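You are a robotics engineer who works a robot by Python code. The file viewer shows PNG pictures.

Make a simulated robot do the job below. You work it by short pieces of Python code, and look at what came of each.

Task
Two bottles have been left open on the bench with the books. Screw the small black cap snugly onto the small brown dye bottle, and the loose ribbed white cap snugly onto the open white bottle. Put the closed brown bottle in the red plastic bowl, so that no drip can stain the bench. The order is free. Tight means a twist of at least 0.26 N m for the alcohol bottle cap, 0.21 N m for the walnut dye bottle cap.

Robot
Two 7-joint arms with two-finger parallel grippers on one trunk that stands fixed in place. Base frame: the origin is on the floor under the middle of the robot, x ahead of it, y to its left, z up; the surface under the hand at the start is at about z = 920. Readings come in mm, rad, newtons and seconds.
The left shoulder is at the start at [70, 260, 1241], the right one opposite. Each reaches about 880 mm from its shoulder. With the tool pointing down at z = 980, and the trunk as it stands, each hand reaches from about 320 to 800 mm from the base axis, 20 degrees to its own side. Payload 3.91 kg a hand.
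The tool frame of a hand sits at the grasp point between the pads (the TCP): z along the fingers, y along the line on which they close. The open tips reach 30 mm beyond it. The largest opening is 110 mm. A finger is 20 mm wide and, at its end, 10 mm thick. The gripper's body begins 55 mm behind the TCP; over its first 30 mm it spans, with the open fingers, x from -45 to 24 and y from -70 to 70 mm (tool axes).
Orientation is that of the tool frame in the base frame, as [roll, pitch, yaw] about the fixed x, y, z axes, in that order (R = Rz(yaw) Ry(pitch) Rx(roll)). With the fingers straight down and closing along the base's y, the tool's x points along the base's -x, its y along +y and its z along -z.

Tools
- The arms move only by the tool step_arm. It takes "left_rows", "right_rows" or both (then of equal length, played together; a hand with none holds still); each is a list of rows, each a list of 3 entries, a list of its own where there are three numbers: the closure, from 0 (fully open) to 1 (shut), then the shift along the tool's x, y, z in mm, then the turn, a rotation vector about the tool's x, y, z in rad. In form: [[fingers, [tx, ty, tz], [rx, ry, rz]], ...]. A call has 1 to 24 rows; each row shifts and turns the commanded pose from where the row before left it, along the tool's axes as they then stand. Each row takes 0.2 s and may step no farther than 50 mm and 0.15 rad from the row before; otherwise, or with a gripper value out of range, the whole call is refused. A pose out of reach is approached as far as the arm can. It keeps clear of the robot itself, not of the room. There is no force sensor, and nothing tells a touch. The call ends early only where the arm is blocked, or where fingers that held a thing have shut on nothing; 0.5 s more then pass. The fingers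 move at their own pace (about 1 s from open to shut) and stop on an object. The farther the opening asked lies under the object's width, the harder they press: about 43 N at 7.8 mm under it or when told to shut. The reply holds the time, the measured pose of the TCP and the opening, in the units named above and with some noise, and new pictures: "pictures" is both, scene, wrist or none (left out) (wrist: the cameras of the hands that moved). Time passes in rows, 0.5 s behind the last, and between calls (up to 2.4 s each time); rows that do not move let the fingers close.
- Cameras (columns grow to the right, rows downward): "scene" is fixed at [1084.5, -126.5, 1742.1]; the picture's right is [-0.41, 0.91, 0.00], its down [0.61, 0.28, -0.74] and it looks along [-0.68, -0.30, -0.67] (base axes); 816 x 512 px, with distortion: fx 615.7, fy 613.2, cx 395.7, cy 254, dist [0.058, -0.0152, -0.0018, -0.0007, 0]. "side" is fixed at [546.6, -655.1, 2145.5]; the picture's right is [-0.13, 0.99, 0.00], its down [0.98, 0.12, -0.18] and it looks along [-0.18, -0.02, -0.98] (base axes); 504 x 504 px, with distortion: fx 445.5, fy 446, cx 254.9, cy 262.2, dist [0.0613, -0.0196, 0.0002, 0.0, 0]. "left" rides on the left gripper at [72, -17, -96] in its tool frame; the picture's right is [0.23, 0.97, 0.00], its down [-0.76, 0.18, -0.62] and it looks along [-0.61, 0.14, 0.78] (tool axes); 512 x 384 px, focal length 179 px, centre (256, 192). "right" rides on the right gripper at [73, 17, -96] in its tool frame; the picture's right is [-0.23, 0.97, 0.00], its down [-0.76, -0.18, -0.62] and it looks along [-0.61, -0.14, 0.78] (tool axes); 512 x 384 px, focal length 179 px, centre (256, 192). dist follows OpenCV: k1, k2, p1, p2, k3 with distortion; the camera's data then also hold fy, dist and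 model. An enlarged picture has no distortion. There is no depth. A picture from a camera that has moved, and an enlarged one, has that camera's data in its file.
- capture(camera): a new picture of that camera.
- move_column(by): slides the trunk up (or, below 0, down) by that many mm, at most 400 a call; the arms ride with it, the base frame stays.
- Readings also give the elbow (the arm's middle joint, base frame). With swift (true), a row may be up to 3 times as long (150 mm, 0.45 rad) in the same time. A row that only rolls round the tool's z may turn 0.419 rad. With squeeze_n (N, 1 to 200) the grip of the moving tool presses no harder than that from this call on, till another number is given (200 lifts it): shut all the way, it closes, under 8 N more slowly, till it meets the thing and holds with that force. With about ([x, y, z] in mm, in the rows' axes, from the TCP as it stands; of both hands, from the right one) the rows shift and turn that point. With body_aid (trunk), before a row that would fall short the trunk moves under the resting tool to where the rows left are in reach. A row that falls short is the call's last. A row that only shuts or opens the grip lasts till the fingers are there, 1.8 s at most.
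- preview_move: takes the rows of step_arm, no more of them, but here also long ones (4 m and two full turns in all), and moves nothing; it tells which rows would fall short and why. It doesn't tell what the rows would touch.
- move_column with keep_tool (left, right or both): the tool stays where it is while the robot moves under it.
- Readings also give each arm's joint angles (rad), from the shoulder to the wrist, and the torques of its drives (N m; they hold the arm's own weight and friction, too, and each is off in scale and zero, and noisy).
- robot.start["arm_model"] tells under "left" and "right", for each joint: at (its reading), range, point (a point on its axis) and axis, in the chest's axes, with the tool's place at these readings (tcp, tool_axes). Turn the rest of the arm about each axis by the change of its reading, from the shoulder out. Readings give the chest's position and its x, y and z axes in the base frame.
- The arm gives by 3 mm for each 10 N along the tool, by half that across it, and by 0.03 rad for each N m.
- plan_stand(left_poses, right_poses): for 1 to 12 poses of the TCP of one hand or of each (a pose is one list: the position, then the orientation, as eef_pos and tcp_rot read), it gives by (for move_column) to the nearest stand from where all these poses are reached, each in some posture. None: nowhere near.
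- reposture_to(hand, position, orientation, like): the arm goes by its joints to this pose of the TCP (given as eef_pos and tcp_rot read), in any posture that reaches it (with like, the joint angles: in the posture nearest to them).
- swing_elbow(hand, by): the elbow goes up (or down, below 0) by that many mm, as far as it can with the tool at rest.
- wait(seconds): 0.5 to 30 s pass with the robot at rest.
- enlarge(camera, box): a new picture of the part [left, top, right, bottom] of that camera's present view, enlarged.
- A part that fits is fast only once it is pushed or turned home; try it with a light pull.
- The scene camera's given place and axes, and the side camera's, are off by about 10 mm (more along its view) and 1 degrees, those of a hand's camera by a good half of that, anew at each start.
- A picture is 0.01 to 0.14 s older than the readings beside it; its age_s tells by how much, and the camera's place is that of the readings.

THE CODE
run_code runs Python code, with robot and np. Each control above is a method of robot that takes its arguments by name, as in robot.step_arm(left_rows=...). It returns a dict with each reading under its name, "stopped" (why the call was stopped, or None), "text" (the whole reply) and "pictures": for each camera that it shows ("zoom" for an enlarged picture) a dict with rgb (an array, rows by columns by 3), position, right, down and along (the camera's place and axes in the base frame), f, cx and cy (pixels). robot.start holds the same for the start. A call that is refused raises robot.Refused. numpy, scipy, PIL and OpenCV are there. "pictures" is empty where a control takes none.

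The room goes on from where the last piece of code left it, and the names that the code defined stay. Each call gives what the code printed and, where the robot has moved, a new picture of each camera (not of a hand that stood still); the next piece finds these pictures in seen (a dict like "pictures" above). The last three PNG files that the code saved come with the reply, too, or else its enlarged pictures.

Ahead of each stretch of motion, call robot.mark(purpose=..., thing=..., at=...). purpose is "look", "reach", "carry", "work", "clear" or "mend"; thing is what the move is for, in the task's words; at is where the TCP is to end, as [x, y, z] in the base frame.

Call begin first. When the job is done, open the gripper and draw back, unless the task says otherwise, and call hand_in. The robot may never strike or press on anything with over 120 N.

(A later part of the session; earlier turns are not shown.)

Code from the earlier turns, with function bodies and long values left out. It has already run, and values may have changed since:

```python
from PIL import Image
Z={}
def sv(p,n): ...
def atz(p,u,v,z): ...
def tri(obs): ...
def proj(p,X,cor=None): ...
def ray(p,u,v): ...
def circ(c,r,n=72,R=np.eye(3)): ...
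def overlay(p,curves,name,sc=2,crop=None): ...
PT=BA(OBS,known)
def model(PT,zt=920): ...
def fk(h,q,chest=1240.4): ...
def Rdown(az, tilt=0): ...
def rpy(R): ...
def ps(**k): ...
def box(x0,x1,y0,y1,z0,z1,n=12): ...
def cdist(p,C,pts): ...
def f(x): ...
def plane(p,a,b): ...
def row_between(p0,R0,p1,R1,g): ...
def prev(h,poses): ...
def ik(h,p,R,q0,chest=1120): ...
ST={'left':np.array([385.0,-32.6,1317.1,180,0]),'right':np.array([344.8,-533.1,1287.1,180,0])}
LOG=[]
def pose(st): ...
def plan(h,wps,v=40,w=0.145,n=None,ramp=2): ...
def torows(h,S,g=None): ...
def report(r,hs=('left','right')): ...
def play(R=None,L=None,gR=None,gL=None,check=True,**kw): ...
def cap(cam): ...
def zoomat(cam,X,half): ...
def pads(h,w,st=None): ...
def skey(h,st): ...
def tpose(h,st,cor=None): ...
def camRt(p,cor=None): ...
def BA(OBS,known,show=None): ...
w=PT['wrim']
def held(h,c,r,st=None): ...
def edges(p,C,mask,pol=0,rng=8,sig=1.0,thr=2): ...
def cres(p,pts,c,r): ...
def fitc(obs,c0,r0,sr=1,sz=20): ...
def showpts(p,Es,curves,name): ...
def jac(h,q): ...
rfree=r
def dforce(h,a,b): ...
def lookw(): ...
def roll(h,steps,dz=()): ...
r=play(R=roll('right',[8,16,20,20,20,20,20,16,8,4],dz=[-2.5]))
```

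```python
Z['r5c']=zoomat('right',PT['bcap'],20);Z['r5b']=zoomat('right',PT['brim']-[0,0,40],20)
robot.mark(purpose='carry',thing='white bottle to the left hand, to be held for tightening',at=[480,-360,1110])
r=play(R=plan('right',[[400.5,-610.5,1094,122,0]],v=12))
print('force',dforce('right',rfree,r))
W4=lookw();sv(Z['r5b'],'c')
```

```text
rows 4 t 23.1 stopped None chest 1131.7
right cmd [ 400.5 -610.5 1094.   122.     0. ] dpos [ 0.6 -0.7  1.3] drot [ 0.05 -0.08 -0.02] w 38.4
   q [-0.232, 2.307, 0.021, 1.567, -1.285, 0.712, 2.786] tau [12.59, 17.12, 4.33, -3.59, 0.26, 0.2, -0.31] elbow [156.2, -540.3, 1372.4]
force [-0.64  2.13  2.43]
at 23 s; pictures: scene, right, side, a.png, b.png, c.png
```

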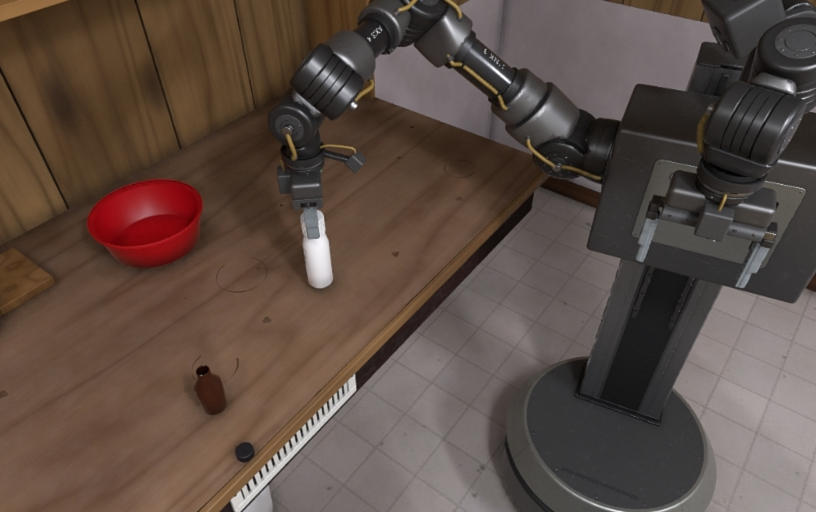

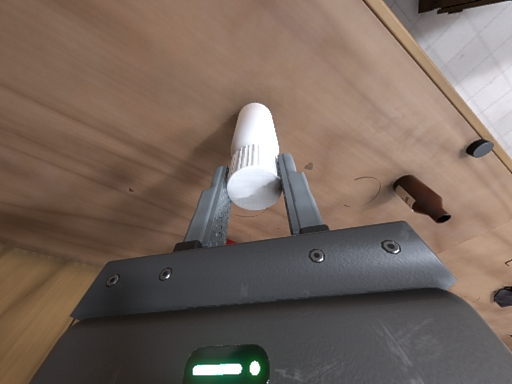

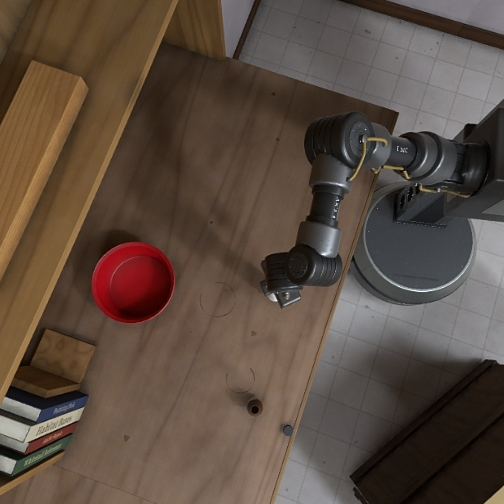

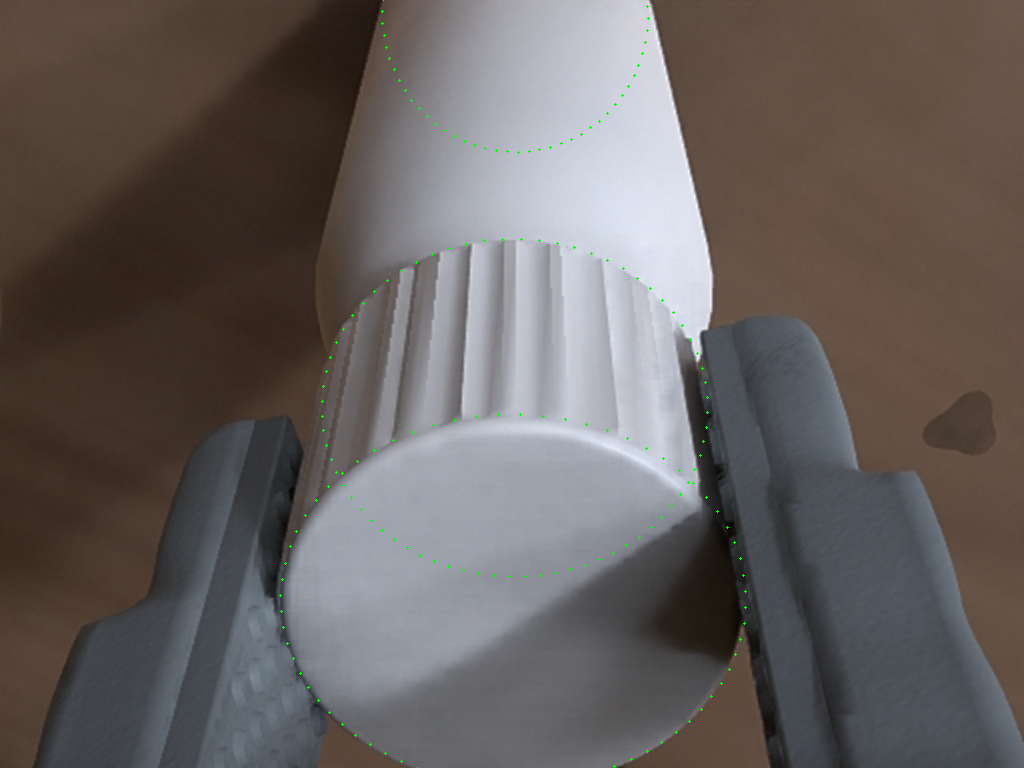

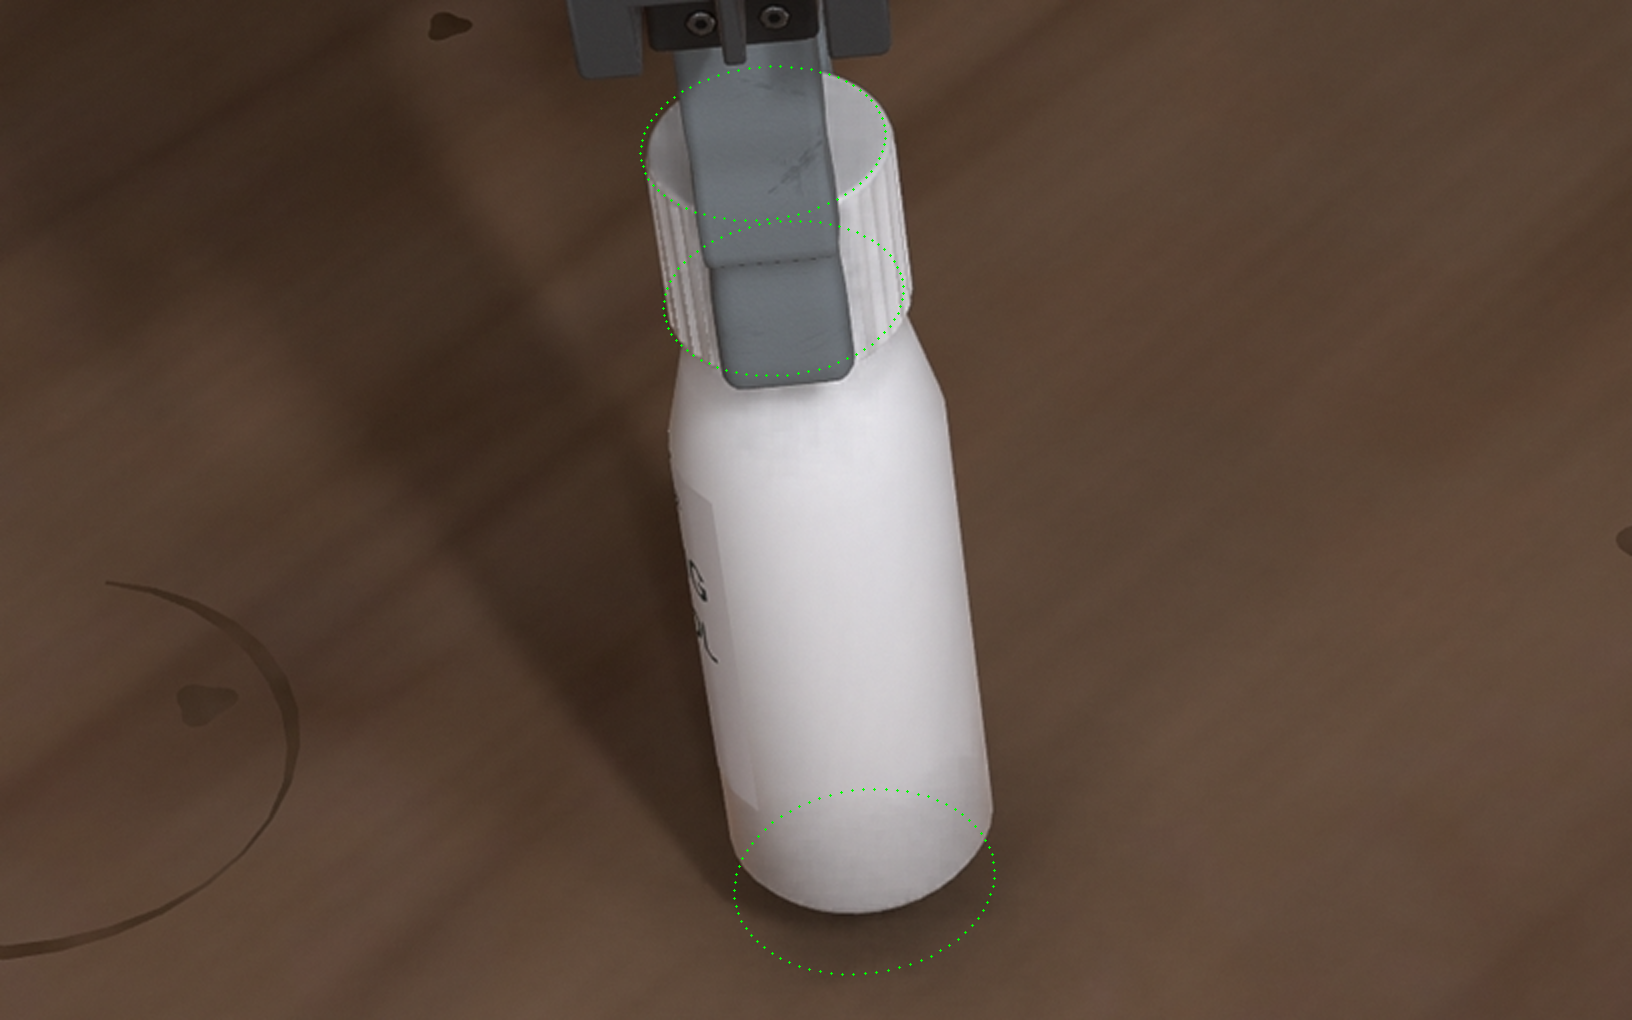

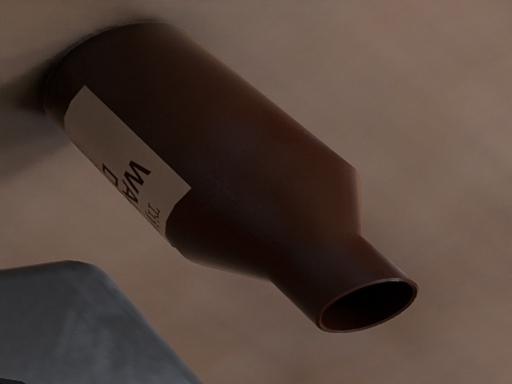

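```python
Z['r6c']=zoomat('right',PT['bcap'],20);Z['r6b']=zoomat('right',PT['brim']-[0,0,40],20)
H=np.array([480.,-360]);LAZ=295;uL=np.array([np.cos(np.radians(LAZ)),np.sin(np.radians(LAZ))])
pre=H-70*uL
SL=plan('left',[[405,-170,1085,250,52],[pre[0],pre[1],1010,LAZ,90]])
SR=plan('right',[[H[0],H[1],1108,242,0]],n=len(SL))
r=play(R=SR,L=SL,gL=84)
a=zoomat('left',[H[0],H[1],1020],75);b=zoomat('scene',[H[0],H[1],1030],110)
cv=[held('right',[-.7,0,156],23),held('right',[-.7,0,37],19.5),held('right',[-.7,0,4.5],19.5),held('right',[-.7,0,98],23)]+pads('left',84)
overlay(a,cv,'a');overlay(b,cv,'b');Z['l7']=a;Z['s7']=b
```

```text
rows 20 t 27.5 stopped None chest 1132.0
right cmd [ 480. -360. 1108.  242.    0.] dpos [ 1.   0.  -0.5] drot [-0.04 -0.08  0.09] w 38.4
   q [-0.506, 2.538, 0.632, 1.834, -1.18, 0.731, 1.456] tau [16.43, 7.75, 4.29, -4.37, 0.12, 0.27, -0.29] elbow [247.0, -460.6, 1399.3]
left cmd [ 450.42 -296.56 1010.    295.     90.  ] dpos [ 0.98 -0.94  0.4 ] drot [ 0.22  0.24 -0.06] w 83.7
   q [1.168, -0.126, -1.602, 1.7, 0.239, -0.649, -2.068] tau [18.89, -3.3, 9.07, 3.48, 1.85, 0.5, -0.09] elbow [410.0, 181.9, 984.8]
at 28 s; pictures: scene, right, left, side, a.png, b.png
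```

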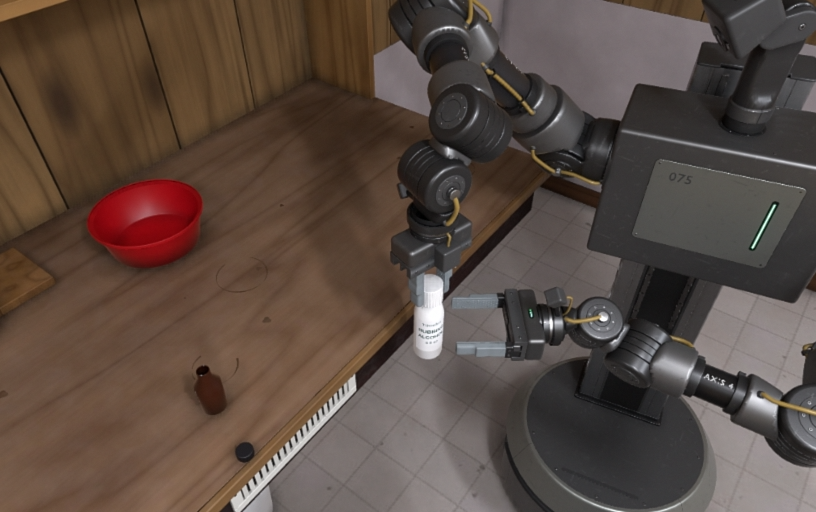

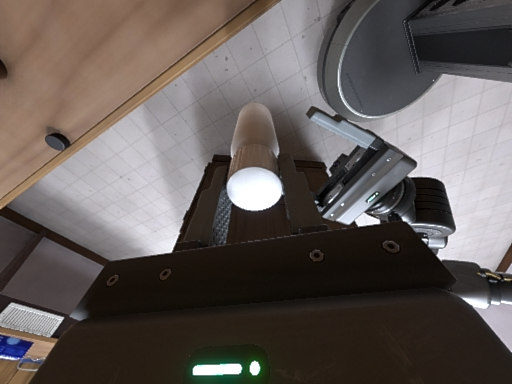

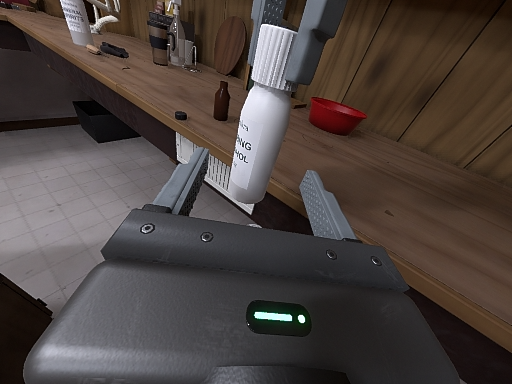

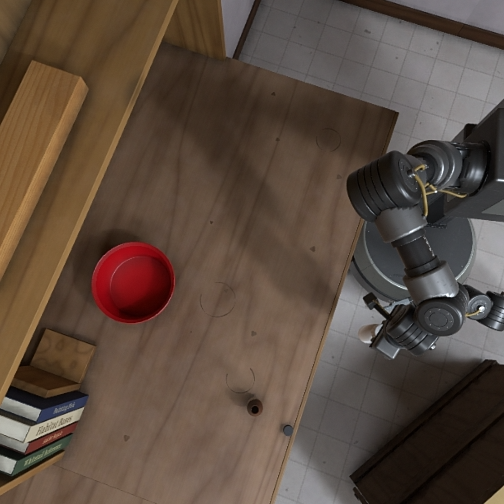

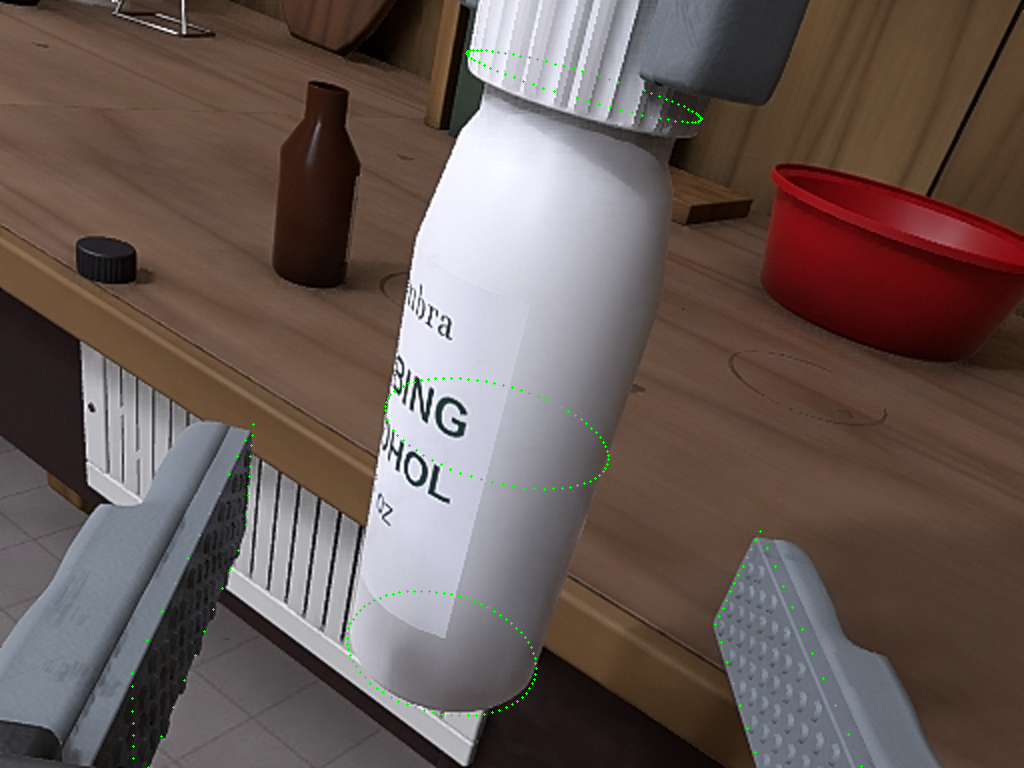

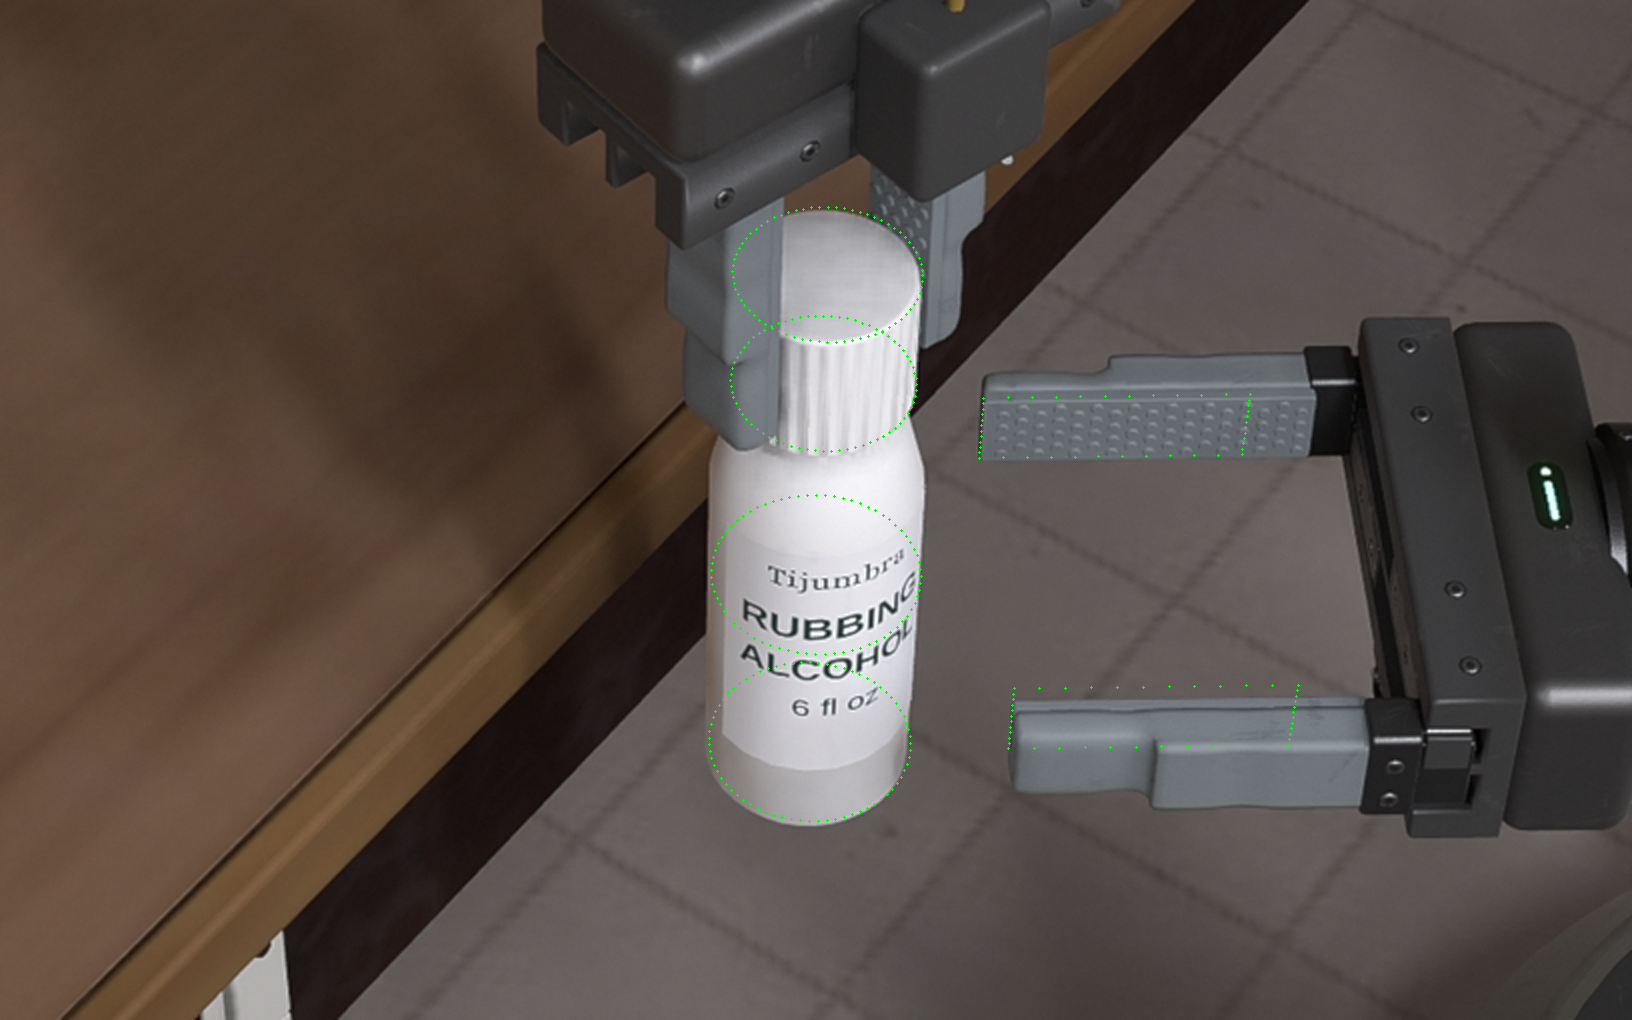

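```python
Z['l7c']=zoomat('left',(PT['bcap']+PT['brim'])/2,60);Z['r7c']=zoomat('right',PT['bcap'],20)
g=H-5*uL+[0.2,0.3]
robot.mark(purpose='reach',thing='white bottle, to hold it against the twist',at=[float(g[0]),float(g[1]),1010])
rfree=r
S=plan('left',[[g[0],g[1],1010,LAZ,90]],v=25);S=np.vstack([S,S[-1]])
r=play(L=S,gL=[84]*(len(S)-3)+[66,66,0],squeeze_n=35)
report(r,['right']);print(dforce('right',rfree,r))
def lookh():
    a=zoomat('right',[H[0],H[1],1085],35);b=zoomat('scene',[H[0],H[1],1035],75);c=cap('left')
    sv(a,'a');sv(b,'b');return a,b,c
K0=lookh()
```

```text
rows 6 t 29.9 stopped None chest 1132.0
left cmd [ 478.09 -355.17 1010.    295.     90.  ] dpos [0.41 0.37 1.1 ] drot [0.16 0.14 0.05] w 45.4
   q [1.183, -0.276, -1.574, 1.417, 0.183, -0.524, -2.012] tau [19.66, -3.58, 9.11, 3.05, 1.77, 0.32, -0.01] elbow [399.3, 126.7, 996.8]
t 29.9 stopped None chest 1132.0
right cmd [ 480. -360. 1108.  242.    0.] dpos [ 1.1  0.3 -0.6] drot [ 0.01 -0.11  0.09] w 38.4
   q [-0.506, 2.538, 0.632, 1.834, -1.178, 0.731, 1.456] tau [16.04, 7.03, 4.51, -5.11, 0.12, 0.13, -0.33] elbow [247.0, -460.6, 1399.3]
[ 2.19 -0.77 -0.68]
at 30 s; pictures: scene, left, side, a.png, b.png
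```

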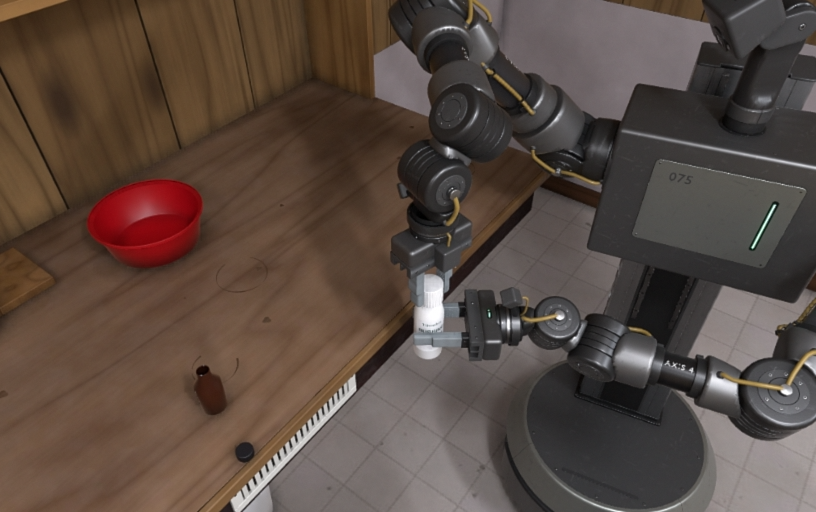

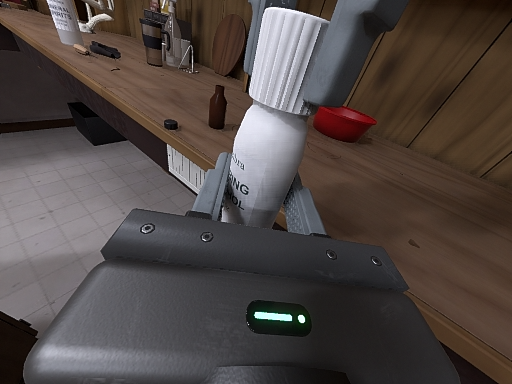

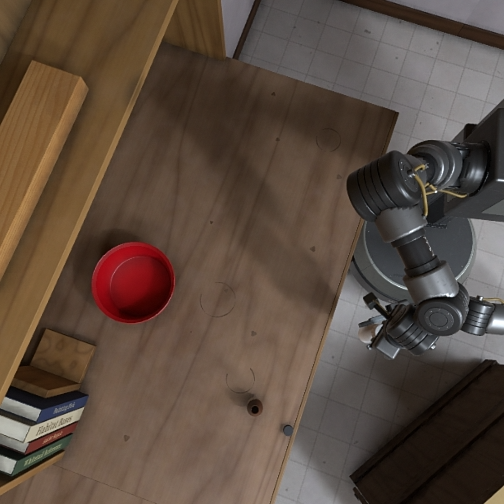

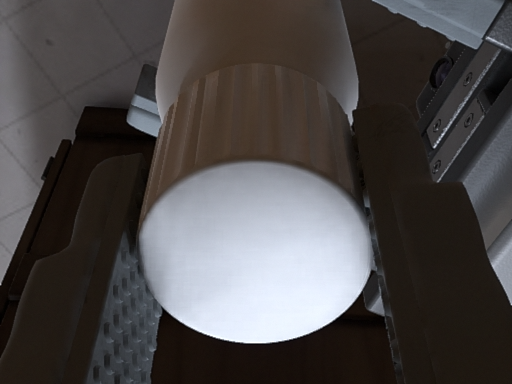

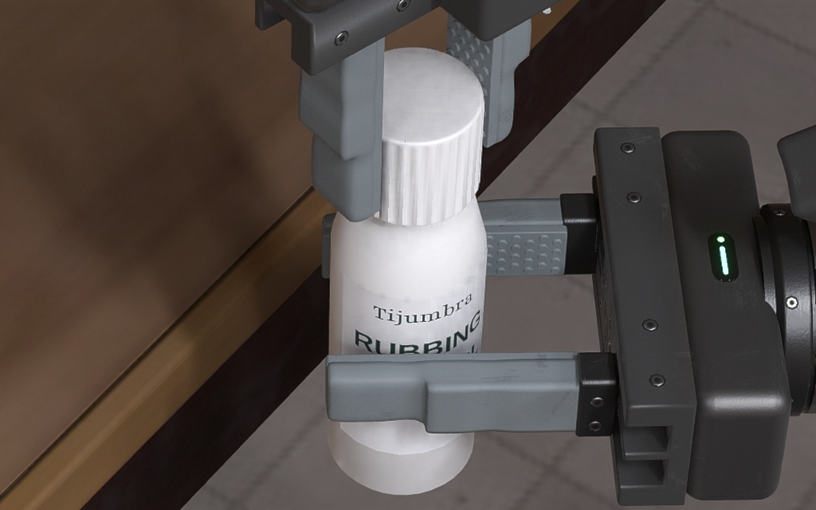

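```python
robot.mark(purpose='work',thing='tighten the ribbed white cap',at=[480,-360,1108])
T0=-0.285
def tq(r): return r['right_joint torques'][6]-T0
for i in range(3):
    r=play(R=roll('right',[8,8],dz=[-.06,-.06]))
    print('   twist',round(tq(r),2),'left tau',r['left_joint torques'])
    if tq(r)>0.38: break
K1=lookh()
Image.fromarray(np.hstack([K0[2]['rgb'],K1[2]['rgb']])).save('c.png')
```

```text
rows 2 t 30.8 stopped None chest 1132.0
right cmd [ 480.   -360.   1107.88  226.      0.  ] dpos [ 1.3   0.1  -0.58] drot [ 0.15 -0.01  0.67] w 38.4
   q [-0.517, 2.527, 0.653, 1.829, -1.203, 0.728, 1.716] tau [16.54, 6.74, 3.55, -4.74, -0.62, 0.03, 0.26] elbow [250.5, -465.0, 1397.1]
   twist 0.54 left tau [19.25, -2.32, 8.64, 1.8, 1.86, -0.08, -0.11]
at 31 s; pictures: scene, right, left, side, a.png, b.png, c.png
```

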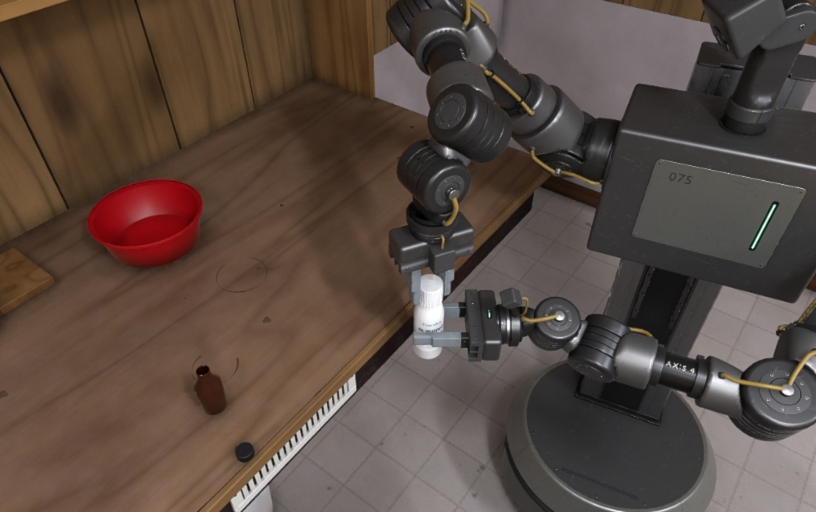

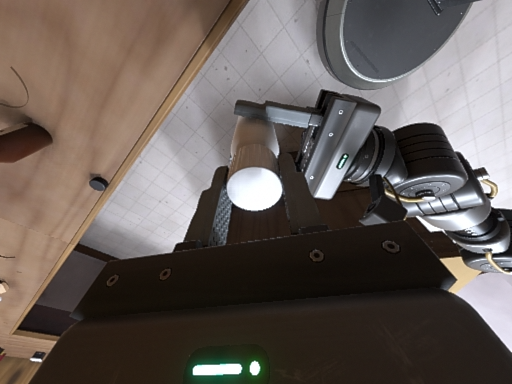

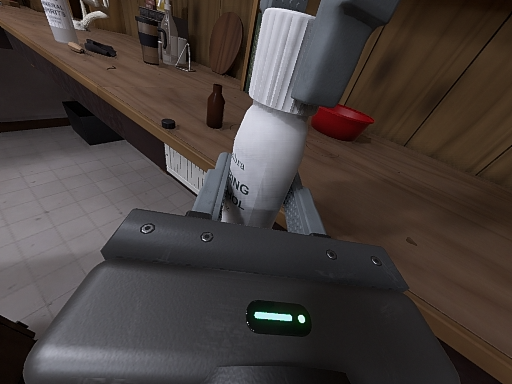

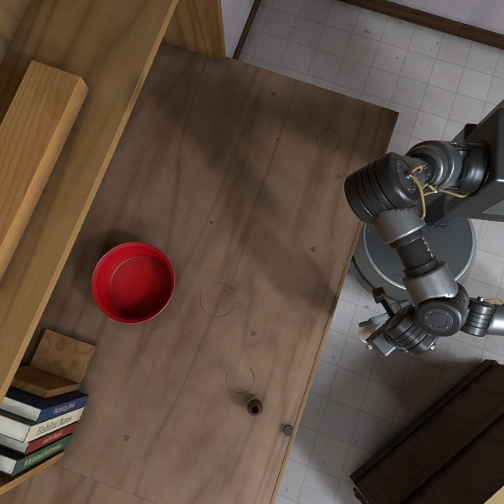

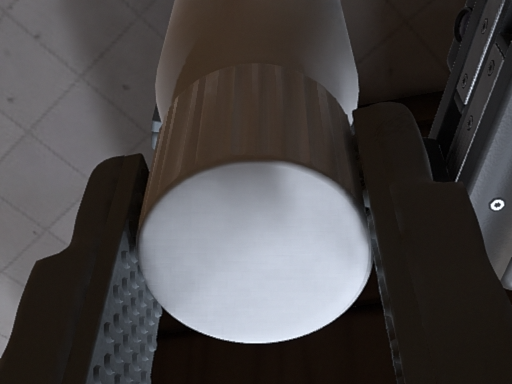

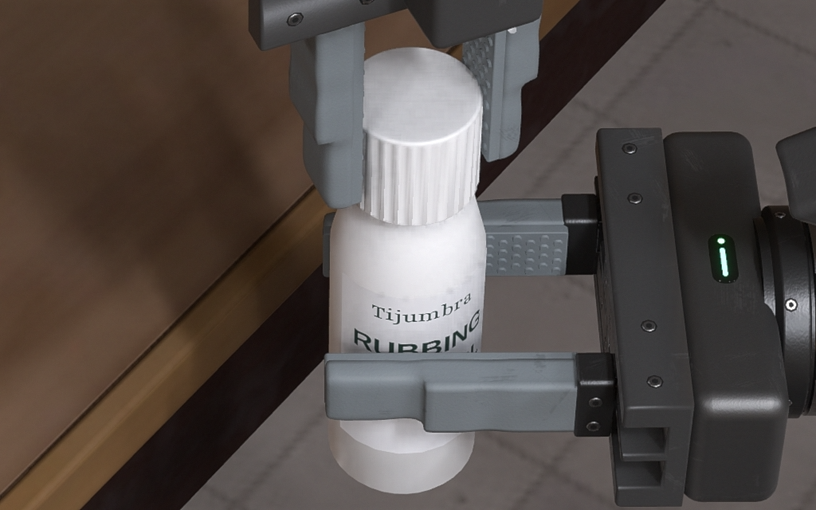

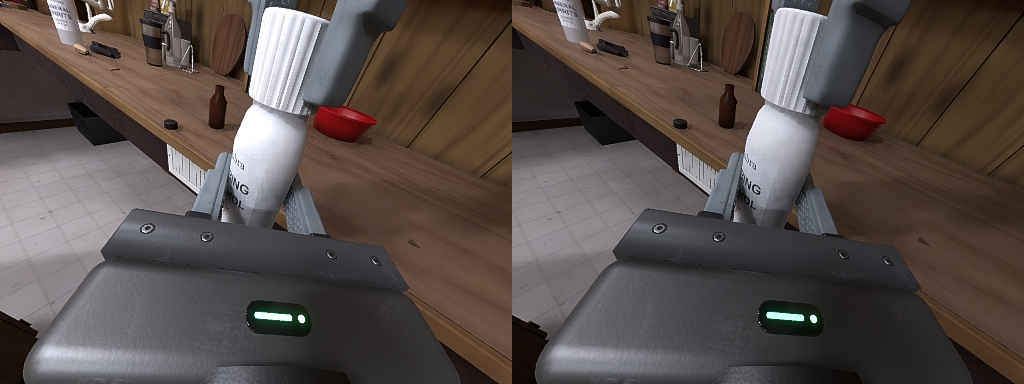

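```python
robot.mark(purpose='clear',thing='white bottle',at=[float(a) for a in ST['left'][:3]])
r=play(L=np.array([ST['left']]),gL=84)
robot.mark(purpose='carry',thing='closed white bottle back to its place on the bench',at=[400,-611,1077])
r=play(R=plan('right',[[491,-405,1110,220,0],[425,-570,1104,190,0],[400,-611,1087,184,0],[400,-611,1077,184,0]],v=35,ramp=3))
print(dforce('right',LOG[3][1],r))
W5=lookw()
```

```text
rows 1 t 31.5 stopped None chest 1132.0
left cmd [ 478.09 -355.17 1010.    295.     90.  ] dpos [0.91 0.77 1.2 ] drot [-0.04  0.21  0.16] w 84.1
   q [1.182, -0.276, -1.576, 1.415, 0.19, -0.524, -2.018] tau [18.96, -5.1, 8.85, 3.43, 1.96, 0.43, -0.11] elbow [395.8, 127.1, 996.6]
rows 12 t 34.4 stopped None chest 1131.3
right cmd [ 400. -611. 1077.  184.    0.] dpos [ 0.7 -1.4  0.4] drot [ 0.04 -0.11  0.16] w 38.4
   q [-0.23, 2.316, -0.045, 1.604, -1.185, 0.71, 1.749] tau [11.59, 17.66, 4.41, -4.29, 0.08, 0.38, -0.32] elbow [160.9, -541.0, 1373.0]
[0.26 1.17 2.13]
at 34 s; pictures: scene, right, left, side, a.png, b.png
```

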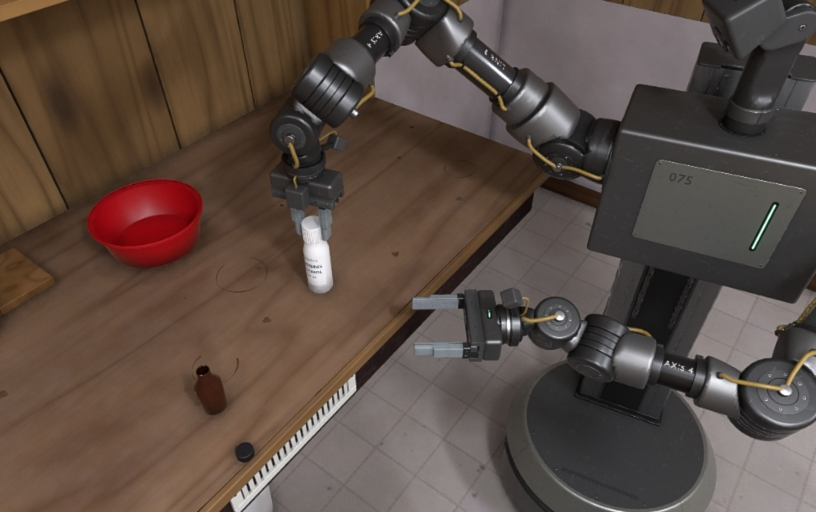

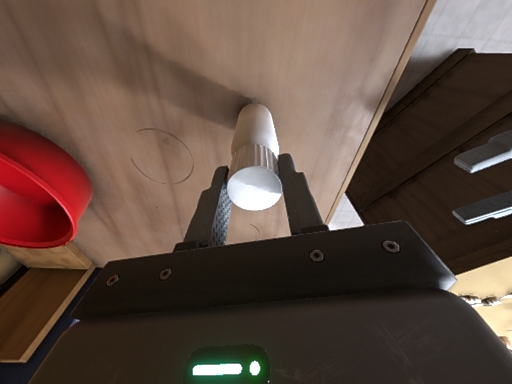

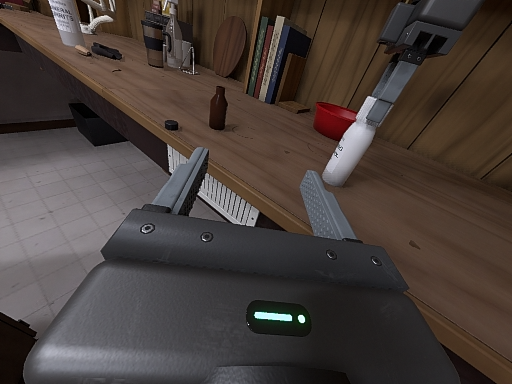

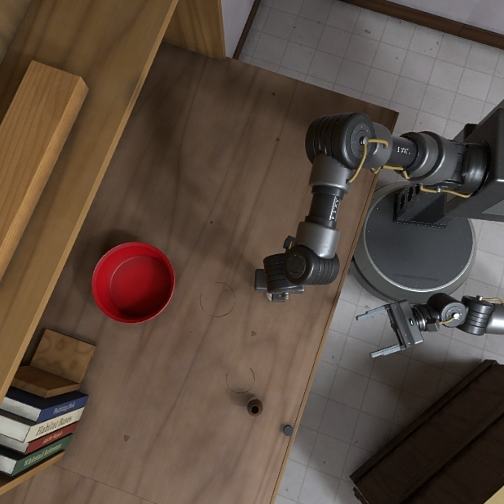

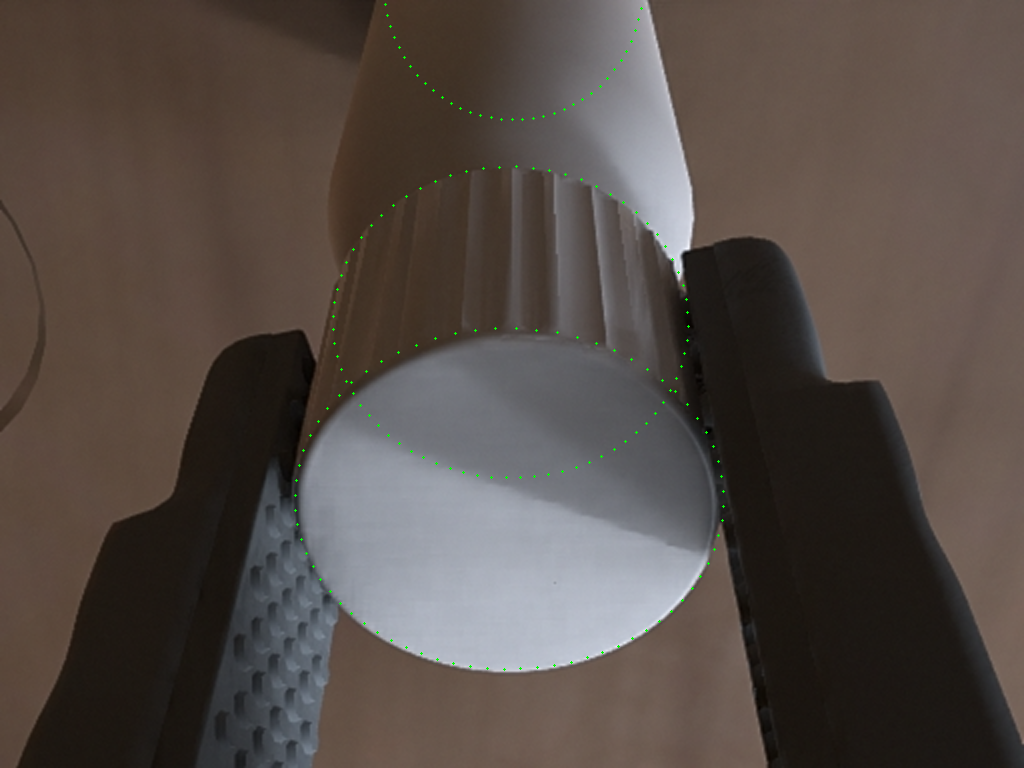

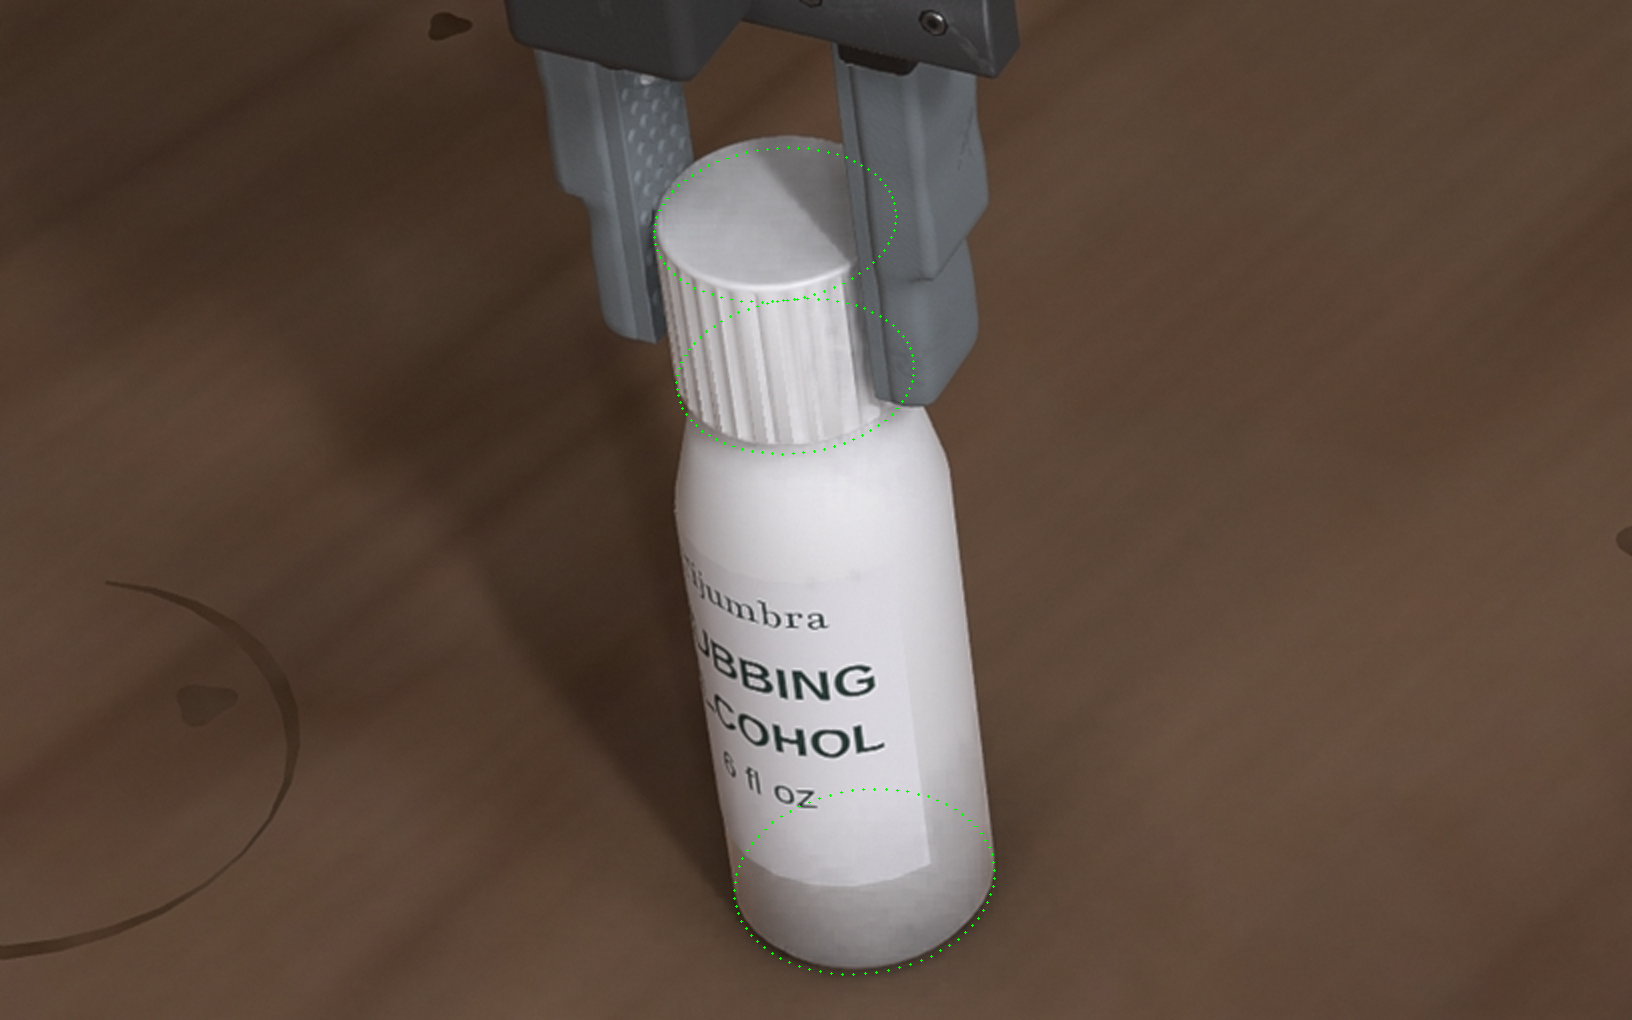

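```python
Z['l8c']=zoomat('left',(PT['bcap']+PT['brim'])/2,60)
def ov(k): return overlay(Z[k],[PT['bcap'][None],PT['brim'][None]],None)
Image.fromarray(np.hstack([ov('r6c'),ov('r6b')])).save('a.png')
Image.fromarray(np.hstack([ov('r7c'),ov('l7c')])).save('b.png')
Image.fromarray(ov('l8c')).save('c.png')
```

```text
at 34 s; pictures: c.png
```

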